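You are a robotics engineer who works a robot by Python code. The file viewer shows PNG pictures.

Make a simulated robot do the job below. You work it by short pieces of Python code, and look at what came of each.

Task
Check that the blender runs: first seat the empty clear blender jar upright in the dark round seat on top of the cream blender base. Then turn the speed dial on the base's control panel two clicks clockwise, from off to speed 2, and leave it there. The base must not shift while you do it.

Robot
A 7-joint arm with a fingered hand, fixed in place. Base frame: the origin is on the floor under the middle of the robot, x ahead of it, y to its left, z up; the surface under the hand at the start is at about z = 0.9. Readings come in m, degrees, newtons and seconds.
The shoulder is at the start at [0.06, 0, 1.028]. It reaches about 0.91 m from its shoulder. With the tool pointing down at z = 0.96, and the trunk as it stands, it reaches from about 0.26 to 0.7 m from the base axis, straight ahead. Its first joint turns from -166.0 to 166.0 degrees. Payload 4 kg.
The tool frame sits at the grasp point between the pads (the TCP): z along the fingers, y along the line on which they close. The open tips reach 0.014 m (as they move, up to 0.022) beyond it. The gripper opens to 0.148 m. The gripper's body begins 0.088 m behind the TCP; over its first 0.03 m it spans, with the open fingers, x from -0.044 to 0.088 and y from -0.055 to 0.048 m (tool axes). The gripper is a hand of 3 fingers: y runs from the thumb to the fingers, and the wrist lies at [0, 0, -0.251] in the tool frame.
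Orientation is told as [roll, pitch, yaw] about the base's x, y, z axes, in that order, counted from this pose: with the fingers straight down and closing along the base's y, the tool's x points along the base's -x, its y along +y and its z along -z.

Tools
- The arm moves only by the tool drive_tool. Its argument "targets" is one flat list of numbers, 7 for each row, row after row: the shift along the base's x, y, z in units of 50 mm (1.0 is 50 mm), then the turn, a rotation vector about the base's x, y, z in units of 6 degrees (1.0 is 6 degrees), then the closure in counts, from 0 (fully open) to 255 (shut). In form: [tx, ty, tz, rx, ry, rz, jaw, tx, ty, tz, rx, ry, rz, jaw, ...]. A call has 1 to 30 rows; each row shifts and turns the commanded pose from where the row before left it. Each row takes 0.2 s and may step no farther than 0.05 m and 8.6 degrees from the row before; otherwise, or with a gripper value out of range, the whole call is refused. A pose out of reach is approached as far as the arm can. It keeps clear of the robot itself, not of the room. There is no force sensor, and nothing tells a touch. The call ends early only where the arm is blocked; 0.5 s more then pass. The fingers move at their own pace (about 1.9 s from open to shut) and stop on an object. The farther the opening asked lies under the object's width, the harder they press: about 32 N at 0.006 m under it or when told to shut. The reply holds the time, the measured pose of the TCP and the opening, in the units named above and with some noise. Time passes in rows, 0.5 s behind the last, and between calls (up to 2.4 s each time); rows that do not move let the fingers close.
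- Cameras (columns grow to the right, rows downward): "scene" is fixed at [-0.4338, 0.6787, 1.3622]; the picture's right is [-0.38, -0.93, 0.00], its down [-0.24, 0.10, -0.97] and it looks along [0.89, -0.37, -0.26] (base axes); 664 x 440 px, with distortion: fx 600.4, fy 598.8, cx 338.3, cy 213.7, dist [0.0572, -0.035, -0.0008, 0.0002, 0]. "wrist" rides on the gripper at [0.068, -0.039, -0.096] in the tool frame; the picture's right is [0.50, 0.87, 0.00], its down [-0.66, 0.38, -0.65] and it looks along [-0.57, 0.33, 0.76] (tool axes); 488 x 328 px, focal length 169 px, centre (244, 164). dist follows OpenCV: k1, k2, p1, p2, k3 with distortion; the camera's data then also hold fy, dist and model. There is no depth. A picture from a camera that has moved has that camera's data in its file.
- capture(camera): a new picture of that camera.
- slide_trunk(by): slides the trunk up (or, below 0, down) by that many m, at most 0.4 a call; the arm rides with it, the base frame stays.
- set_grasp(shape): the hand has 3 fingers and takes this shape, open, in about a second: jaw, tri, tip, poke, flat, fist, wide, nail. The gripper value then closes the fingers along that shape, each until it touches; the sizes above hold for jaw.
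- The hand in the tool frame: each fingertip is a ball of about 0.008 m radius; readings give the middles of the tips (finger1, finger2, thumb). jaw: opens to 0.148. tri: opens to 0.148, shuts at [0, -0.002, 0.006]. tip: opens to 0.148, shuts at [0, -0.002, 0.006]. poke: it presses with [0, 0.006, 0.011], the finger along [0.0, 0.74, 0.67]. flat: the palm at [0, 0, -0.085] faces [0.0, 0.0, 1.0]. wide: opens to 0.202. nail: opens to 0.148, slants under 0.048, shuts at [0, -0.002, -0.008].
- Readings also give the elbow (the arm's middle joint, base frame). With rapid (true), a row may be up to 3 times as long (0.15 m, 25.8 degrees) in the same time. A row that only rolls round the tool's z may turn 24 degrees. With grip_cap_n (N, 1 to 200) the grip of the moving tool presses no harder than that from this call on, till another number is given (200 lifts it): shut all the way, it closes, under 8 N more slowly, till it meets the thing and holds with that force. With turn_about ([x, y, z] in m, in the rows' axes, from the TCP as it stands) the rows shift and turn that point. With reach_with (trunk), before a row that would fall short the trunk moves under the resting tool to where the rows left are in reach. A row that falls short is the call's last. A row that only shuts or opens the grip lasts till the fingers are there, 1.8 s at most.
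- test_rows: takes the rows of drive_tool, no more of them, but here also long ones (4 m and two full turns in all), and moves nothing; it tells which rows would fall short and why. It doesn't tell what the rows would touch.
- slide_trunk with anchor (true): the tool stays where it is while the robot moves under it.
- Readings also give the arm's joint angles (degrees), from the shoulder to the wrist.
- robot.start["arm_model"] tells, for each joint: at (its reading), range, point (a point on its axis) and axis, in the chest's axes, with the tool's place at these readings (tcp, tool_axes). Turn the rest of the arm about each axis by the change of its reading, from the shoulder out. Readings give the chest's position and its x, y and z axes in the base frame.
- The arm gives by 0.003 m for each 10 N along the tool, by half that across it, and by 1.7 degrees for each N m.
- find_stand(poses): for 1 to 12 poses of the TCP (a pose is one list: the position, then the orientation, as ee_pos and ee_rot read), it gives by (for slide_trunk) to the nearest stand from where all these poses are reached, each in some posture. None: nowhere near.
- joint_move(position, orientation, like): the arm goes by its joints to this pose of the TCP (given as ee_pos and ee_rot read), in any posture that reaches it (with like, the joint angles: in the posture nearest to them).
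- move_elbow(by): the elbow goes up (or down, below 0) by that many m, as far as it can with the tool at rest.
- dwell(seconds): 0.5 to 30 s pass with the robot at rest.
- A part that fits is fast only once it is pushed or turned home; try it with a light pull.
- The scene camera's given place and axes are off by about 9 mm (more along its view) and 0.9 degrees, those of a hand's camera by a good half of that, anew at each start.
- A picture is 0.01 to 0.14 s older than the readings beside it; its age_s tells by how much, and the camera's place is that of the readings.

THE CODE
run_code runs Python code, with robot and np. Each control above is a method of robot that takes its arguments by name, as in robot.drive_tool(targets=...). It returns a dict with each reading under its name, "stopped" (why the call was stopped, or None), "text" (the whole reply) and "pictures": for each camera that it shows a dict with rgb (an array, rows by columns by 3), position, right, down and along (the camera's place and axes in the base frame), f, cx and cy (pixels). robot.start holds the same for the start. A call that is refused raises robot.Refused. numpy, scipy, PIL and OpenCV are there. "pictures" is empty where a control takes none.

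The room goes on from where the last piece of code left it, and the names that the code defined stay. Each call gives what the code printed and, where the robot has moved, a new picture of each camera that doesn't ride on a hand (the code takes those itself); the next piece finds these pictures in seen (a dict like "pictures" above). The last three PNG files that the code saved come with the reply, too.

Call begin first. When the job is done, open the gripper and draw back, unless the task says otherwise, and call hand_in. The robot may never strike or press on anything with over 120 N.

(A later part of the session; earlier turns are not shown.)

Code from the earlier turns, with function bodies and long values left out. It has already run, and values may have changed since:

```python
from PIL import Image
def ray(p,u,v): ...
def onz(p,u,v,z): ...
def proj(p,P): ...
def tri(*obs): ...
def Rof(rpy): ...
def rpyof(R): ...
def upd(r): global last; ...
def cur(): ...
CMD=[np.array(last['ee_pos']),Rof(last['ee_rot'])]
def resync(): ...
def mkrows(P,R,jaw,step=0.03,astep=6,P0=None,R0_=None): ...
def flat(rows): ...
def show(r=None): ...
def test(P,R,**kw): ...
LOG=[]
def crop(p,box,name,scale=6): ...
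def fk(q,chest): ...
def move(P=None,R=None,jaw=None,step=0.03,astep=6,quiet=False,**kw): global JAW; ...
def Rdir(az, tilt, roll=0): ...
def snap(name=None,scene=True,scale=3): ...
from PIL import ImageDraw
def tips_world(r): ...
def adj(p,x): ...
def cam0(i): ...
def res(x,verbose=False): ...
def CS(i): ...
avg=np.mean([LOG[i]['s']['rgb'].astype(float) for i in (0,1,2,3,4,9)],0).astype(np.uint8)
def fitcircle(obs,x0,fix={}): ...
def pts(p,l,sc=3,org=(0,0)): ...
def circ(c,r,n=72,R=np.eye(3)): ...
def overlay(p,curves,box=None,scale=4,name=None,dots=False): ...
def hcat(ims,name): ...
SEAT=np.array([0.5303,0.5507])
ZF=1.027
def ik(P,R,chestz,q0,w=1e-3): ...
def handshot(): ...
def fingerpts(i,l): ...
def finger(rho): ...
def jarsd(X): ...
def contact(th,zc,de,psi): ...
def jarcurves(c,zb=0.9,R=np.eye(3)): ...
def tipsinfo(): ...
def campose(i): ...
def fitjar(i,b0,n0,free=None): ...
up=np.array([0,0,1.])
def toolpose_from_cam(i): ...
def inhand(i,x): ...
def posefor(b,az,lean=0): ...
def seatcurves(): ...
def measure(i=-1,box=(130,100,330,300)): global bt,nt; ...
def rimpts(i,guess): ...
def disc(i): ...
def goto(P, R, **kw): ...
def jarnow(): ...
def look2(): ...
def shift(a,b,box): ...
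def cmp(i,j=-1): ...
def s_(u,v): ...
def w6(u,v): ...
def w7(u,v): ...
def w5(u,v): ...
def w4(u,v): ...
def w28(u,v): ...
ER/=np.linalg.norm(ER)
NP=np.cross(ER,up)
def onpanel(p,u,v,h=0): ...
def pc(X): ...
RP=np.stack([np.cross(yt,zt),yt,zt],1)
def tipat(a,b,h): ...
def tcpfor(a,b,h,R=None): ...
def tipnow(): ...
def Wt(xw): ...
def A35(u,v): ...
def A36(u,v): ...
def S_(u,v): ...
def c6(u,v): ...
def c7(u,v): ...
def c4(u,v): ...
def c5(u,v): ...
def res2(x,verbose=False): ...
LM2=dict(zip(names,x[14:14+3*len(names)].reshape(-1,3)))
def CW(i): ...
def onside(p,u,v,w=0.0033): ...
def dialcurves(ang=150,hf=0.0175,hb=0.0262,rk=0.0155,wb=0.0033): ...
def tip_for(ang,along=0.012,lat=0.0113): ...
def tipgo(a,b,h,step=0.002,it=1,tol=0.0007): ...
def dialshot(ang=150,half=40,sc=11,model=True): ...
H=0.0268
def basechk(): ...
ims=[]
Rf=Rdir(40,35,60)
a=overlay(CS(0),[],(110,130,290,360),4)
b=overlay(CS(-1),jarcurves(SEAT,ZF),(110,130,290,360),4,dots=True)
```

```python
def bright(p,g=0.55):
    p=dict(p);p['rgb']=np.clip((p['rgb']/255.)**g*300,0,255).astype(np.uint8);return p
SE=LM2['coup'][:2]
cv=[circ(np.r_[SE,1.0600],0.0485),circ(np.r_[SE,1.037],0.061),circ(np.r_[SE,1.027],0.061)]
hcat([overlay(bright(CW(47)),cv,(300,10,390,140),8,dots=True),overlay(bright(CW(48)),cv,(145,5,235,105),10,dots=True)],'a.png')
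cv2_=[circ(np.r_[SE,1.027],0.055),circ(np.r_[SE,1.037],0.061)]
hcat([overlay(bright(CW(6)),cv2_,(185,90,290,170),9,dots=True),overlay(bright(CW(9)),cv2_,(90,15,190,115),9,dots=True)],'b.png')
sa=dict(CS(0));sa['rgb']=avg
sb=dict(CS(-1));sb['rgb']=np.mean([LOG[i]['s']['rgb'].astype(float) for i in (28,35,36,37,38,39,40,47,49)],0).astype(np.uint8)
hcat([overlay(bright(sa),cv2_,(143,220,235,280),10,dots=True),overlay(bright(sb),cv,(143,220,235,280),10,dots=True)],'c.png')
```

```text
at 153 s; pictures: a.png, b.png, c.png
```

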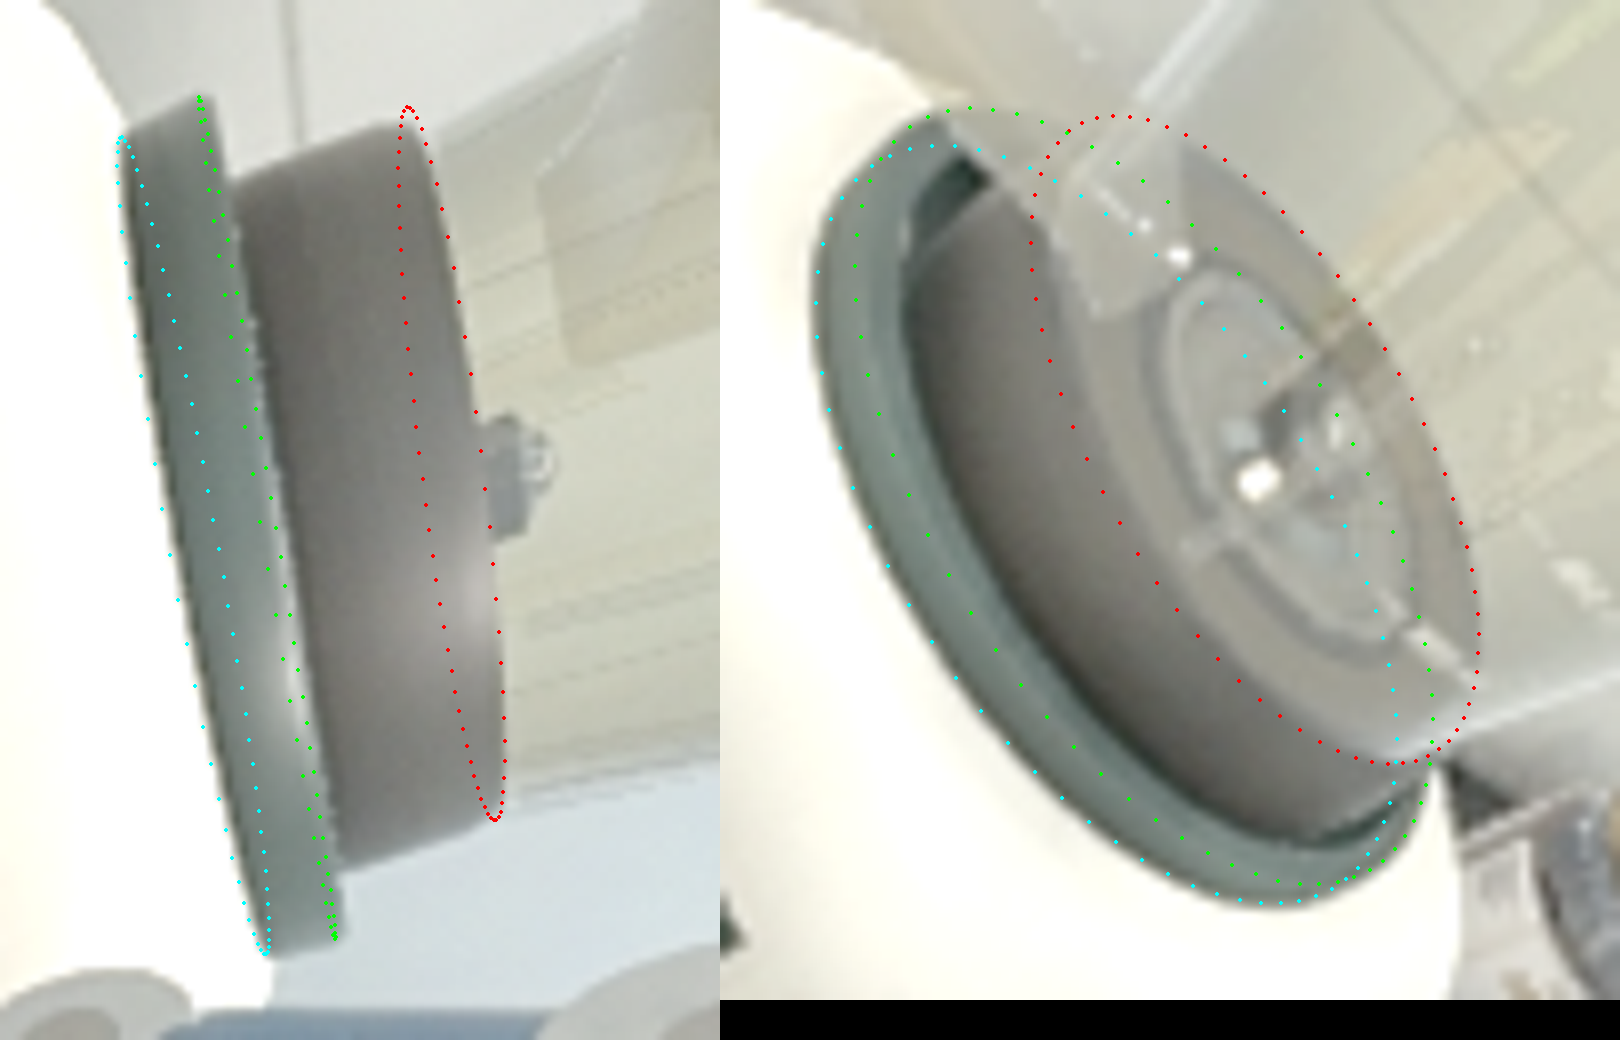

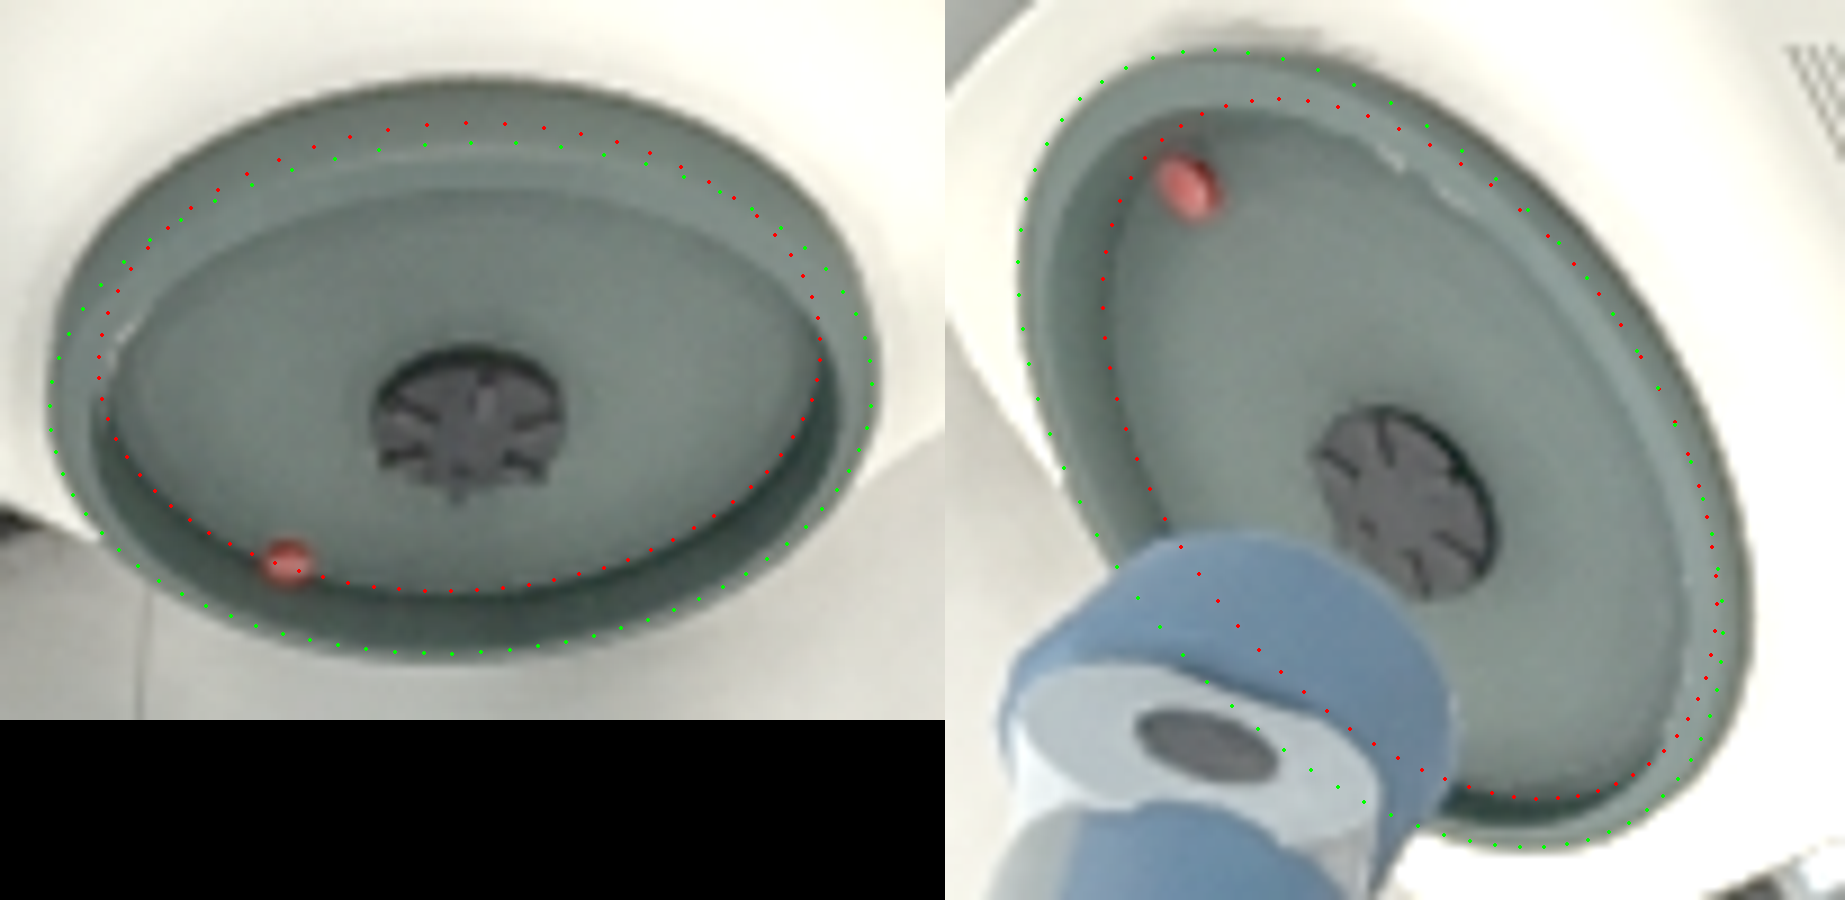

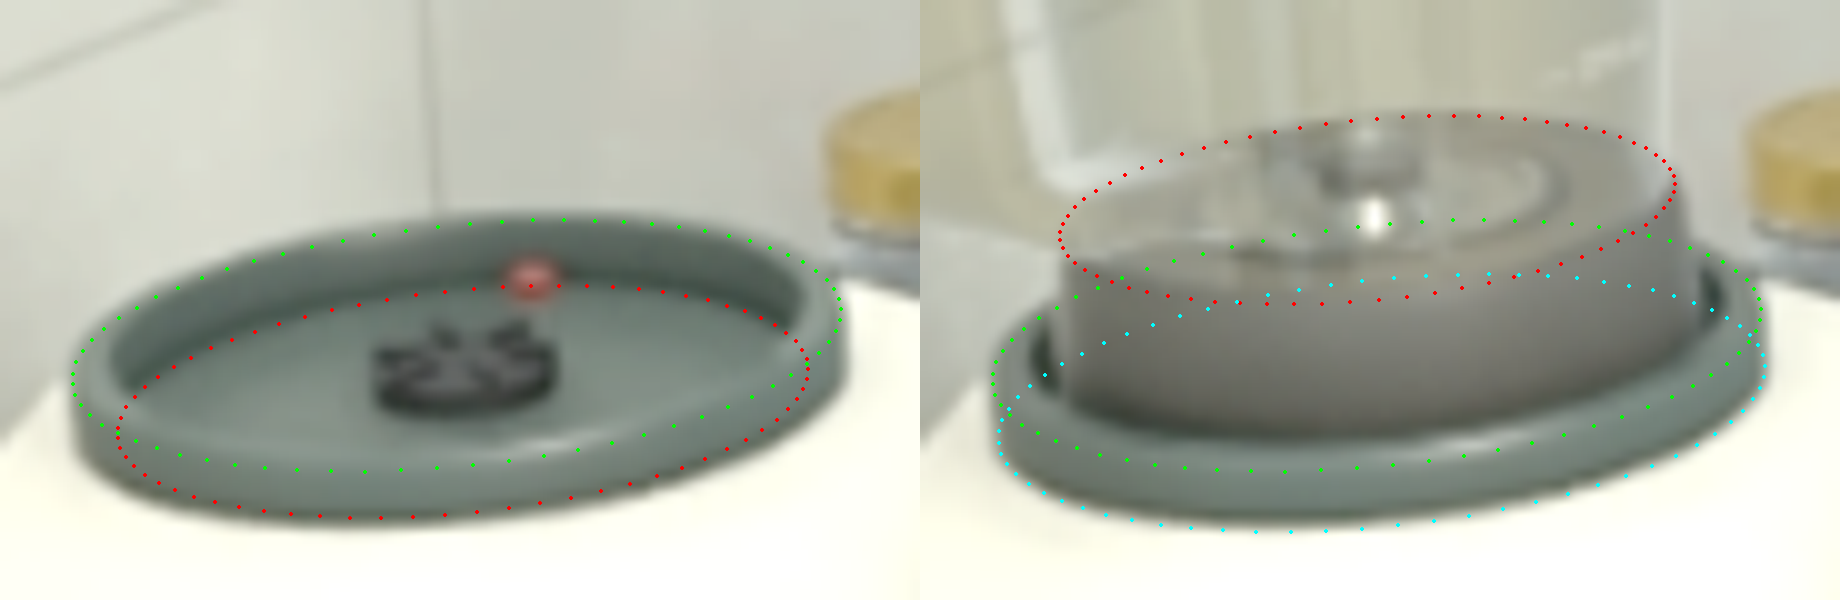

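```python
hubs=[]
for k in range(3):
    upd(robot.dwell(seconds=0.5+0.07*k));snap();hubs.append(overlay(bright(CW(-1),0.8),[],(255,88,295,128),10))
hubs+= [overlay(bright(CS(i),0.8),[],(168,220,208,260),10) for i in (28,)]
hcat(hubs,'a.png')
move([0.30,0.37,1.26],Rdir(45,30,135),astep=7,quiet=True)
R28=Rof([-13.5,23.3,-163.2]);print(test([0.25,0.40,1.25],R28))
move([0.25,0.40,1.25],R28,astep=7);upd(robot.dwell(seconds=0.5))
snap()
refs=[np.array(v)[None] for v in ([0.0636,0.6156,0.9775],[0.1265,0.6817,0.9614],[0.0332,0.7461,0.9483],[0.1782,0.6687,0.915],[0.0256,0.5018,0.915],LM2['knob'])]
im=overlay(CW(-1),[],None,3);d=ImageDraw.Draw(im)
for r_ in refs:
    u,v=proj(CW(-1),r_)[0]*3;d.ellipse((u-5,v-5,u+5,v+5),fill='red')
im.save('w1.png')
print('base',shift(LOG[0]['s']['rgb'],LOG[-1]['s']['rgb'],(188,275,252,352)),'dial',shift(LOG[49]['s']['rgb'],LOG[-1]['s']['rgb'],(155,310,188,342)),'glasses',shift(LOG[0]['s']['rgb'],LOG[-1]['s']['rgb'],(412,208,465,322)))
```

```text
snap 50
snap 51
snap 52
every row is in reach
fingertips at the last pose, as now bent (base frame): [[0.327, 0.384, 1.263], [0.202, 0.346, 1.207], [0.218, 0.476, 1.262]]
t 159.7 pos [0.2487, 0.4009, 1.2486] rot [-13.5, 23.6, -163.1] gap 0.1457 stop None q [-100.7, -5.1, -28.0, 104.4, 164.0, -56.2, -31.2] elbow [0.0764, 0.0029, 1.4918] trunk [-0.589, 0.001]
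snap 53
base (array([ 0.04, -0.01]), 0.999) dial (array([-0.02, -0.  ]), 0.998) glasses (array([ 0.01, -0.03]), 1.0)
at 160 s; pictures: scene, a.png, w1.png
```

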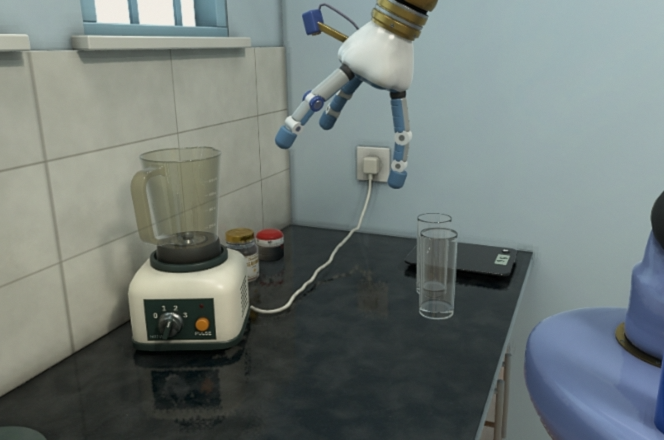

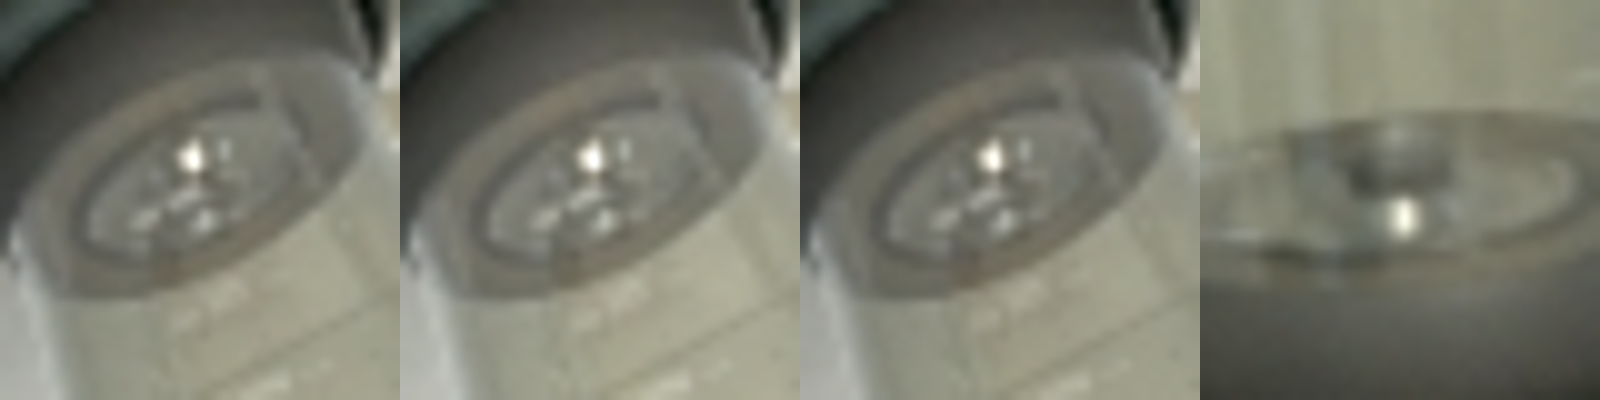

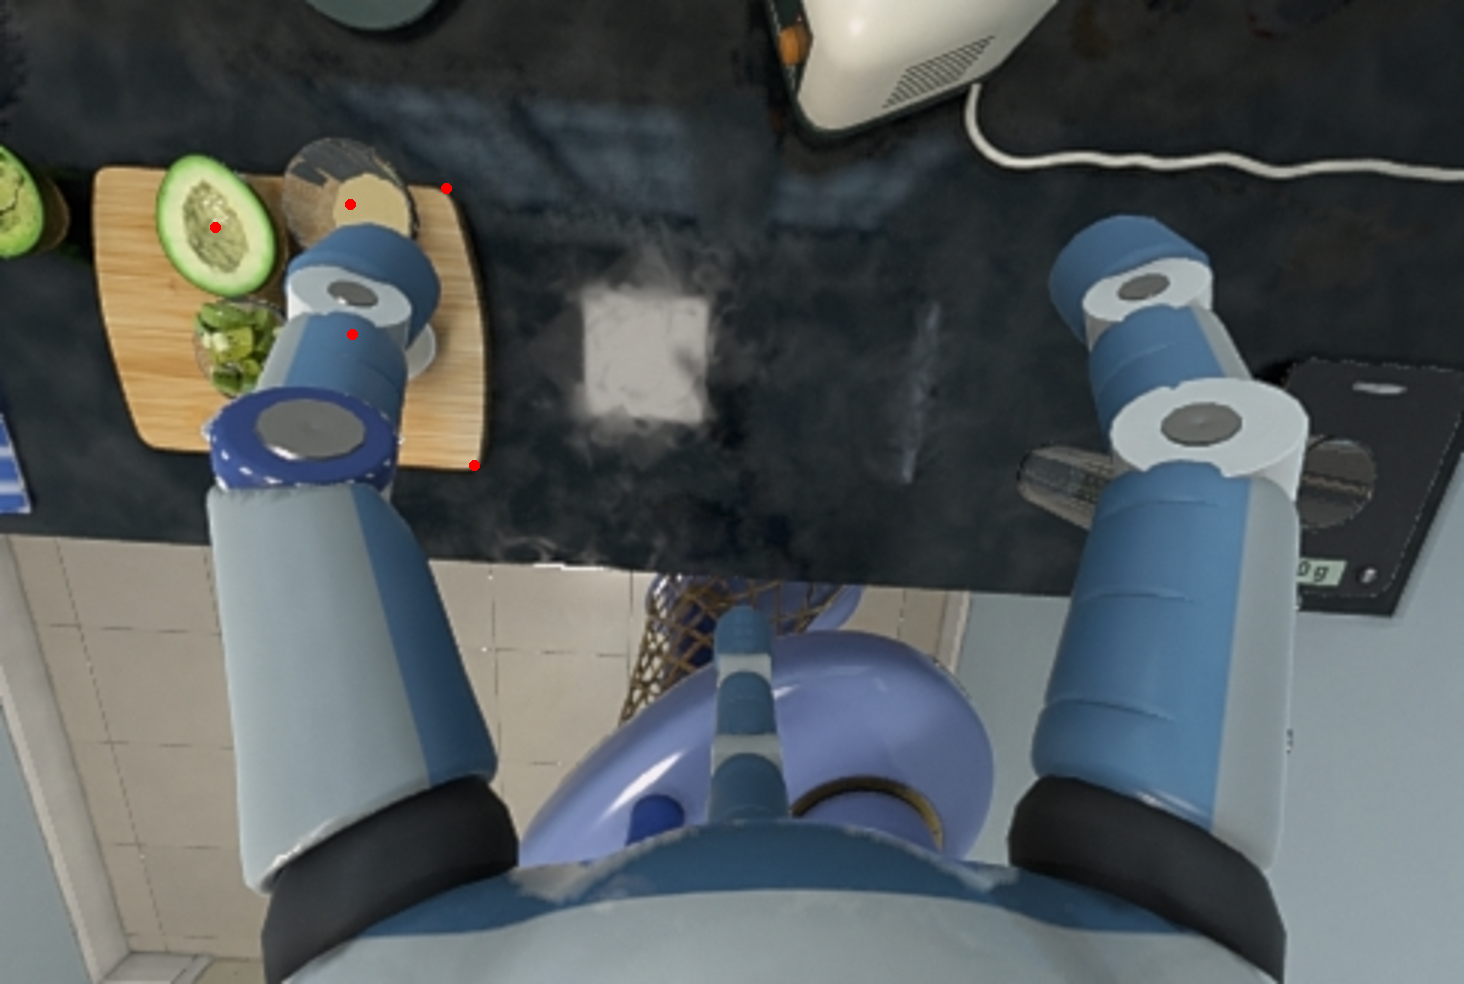

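Request:
hand_in()

```text
Handed in.
```

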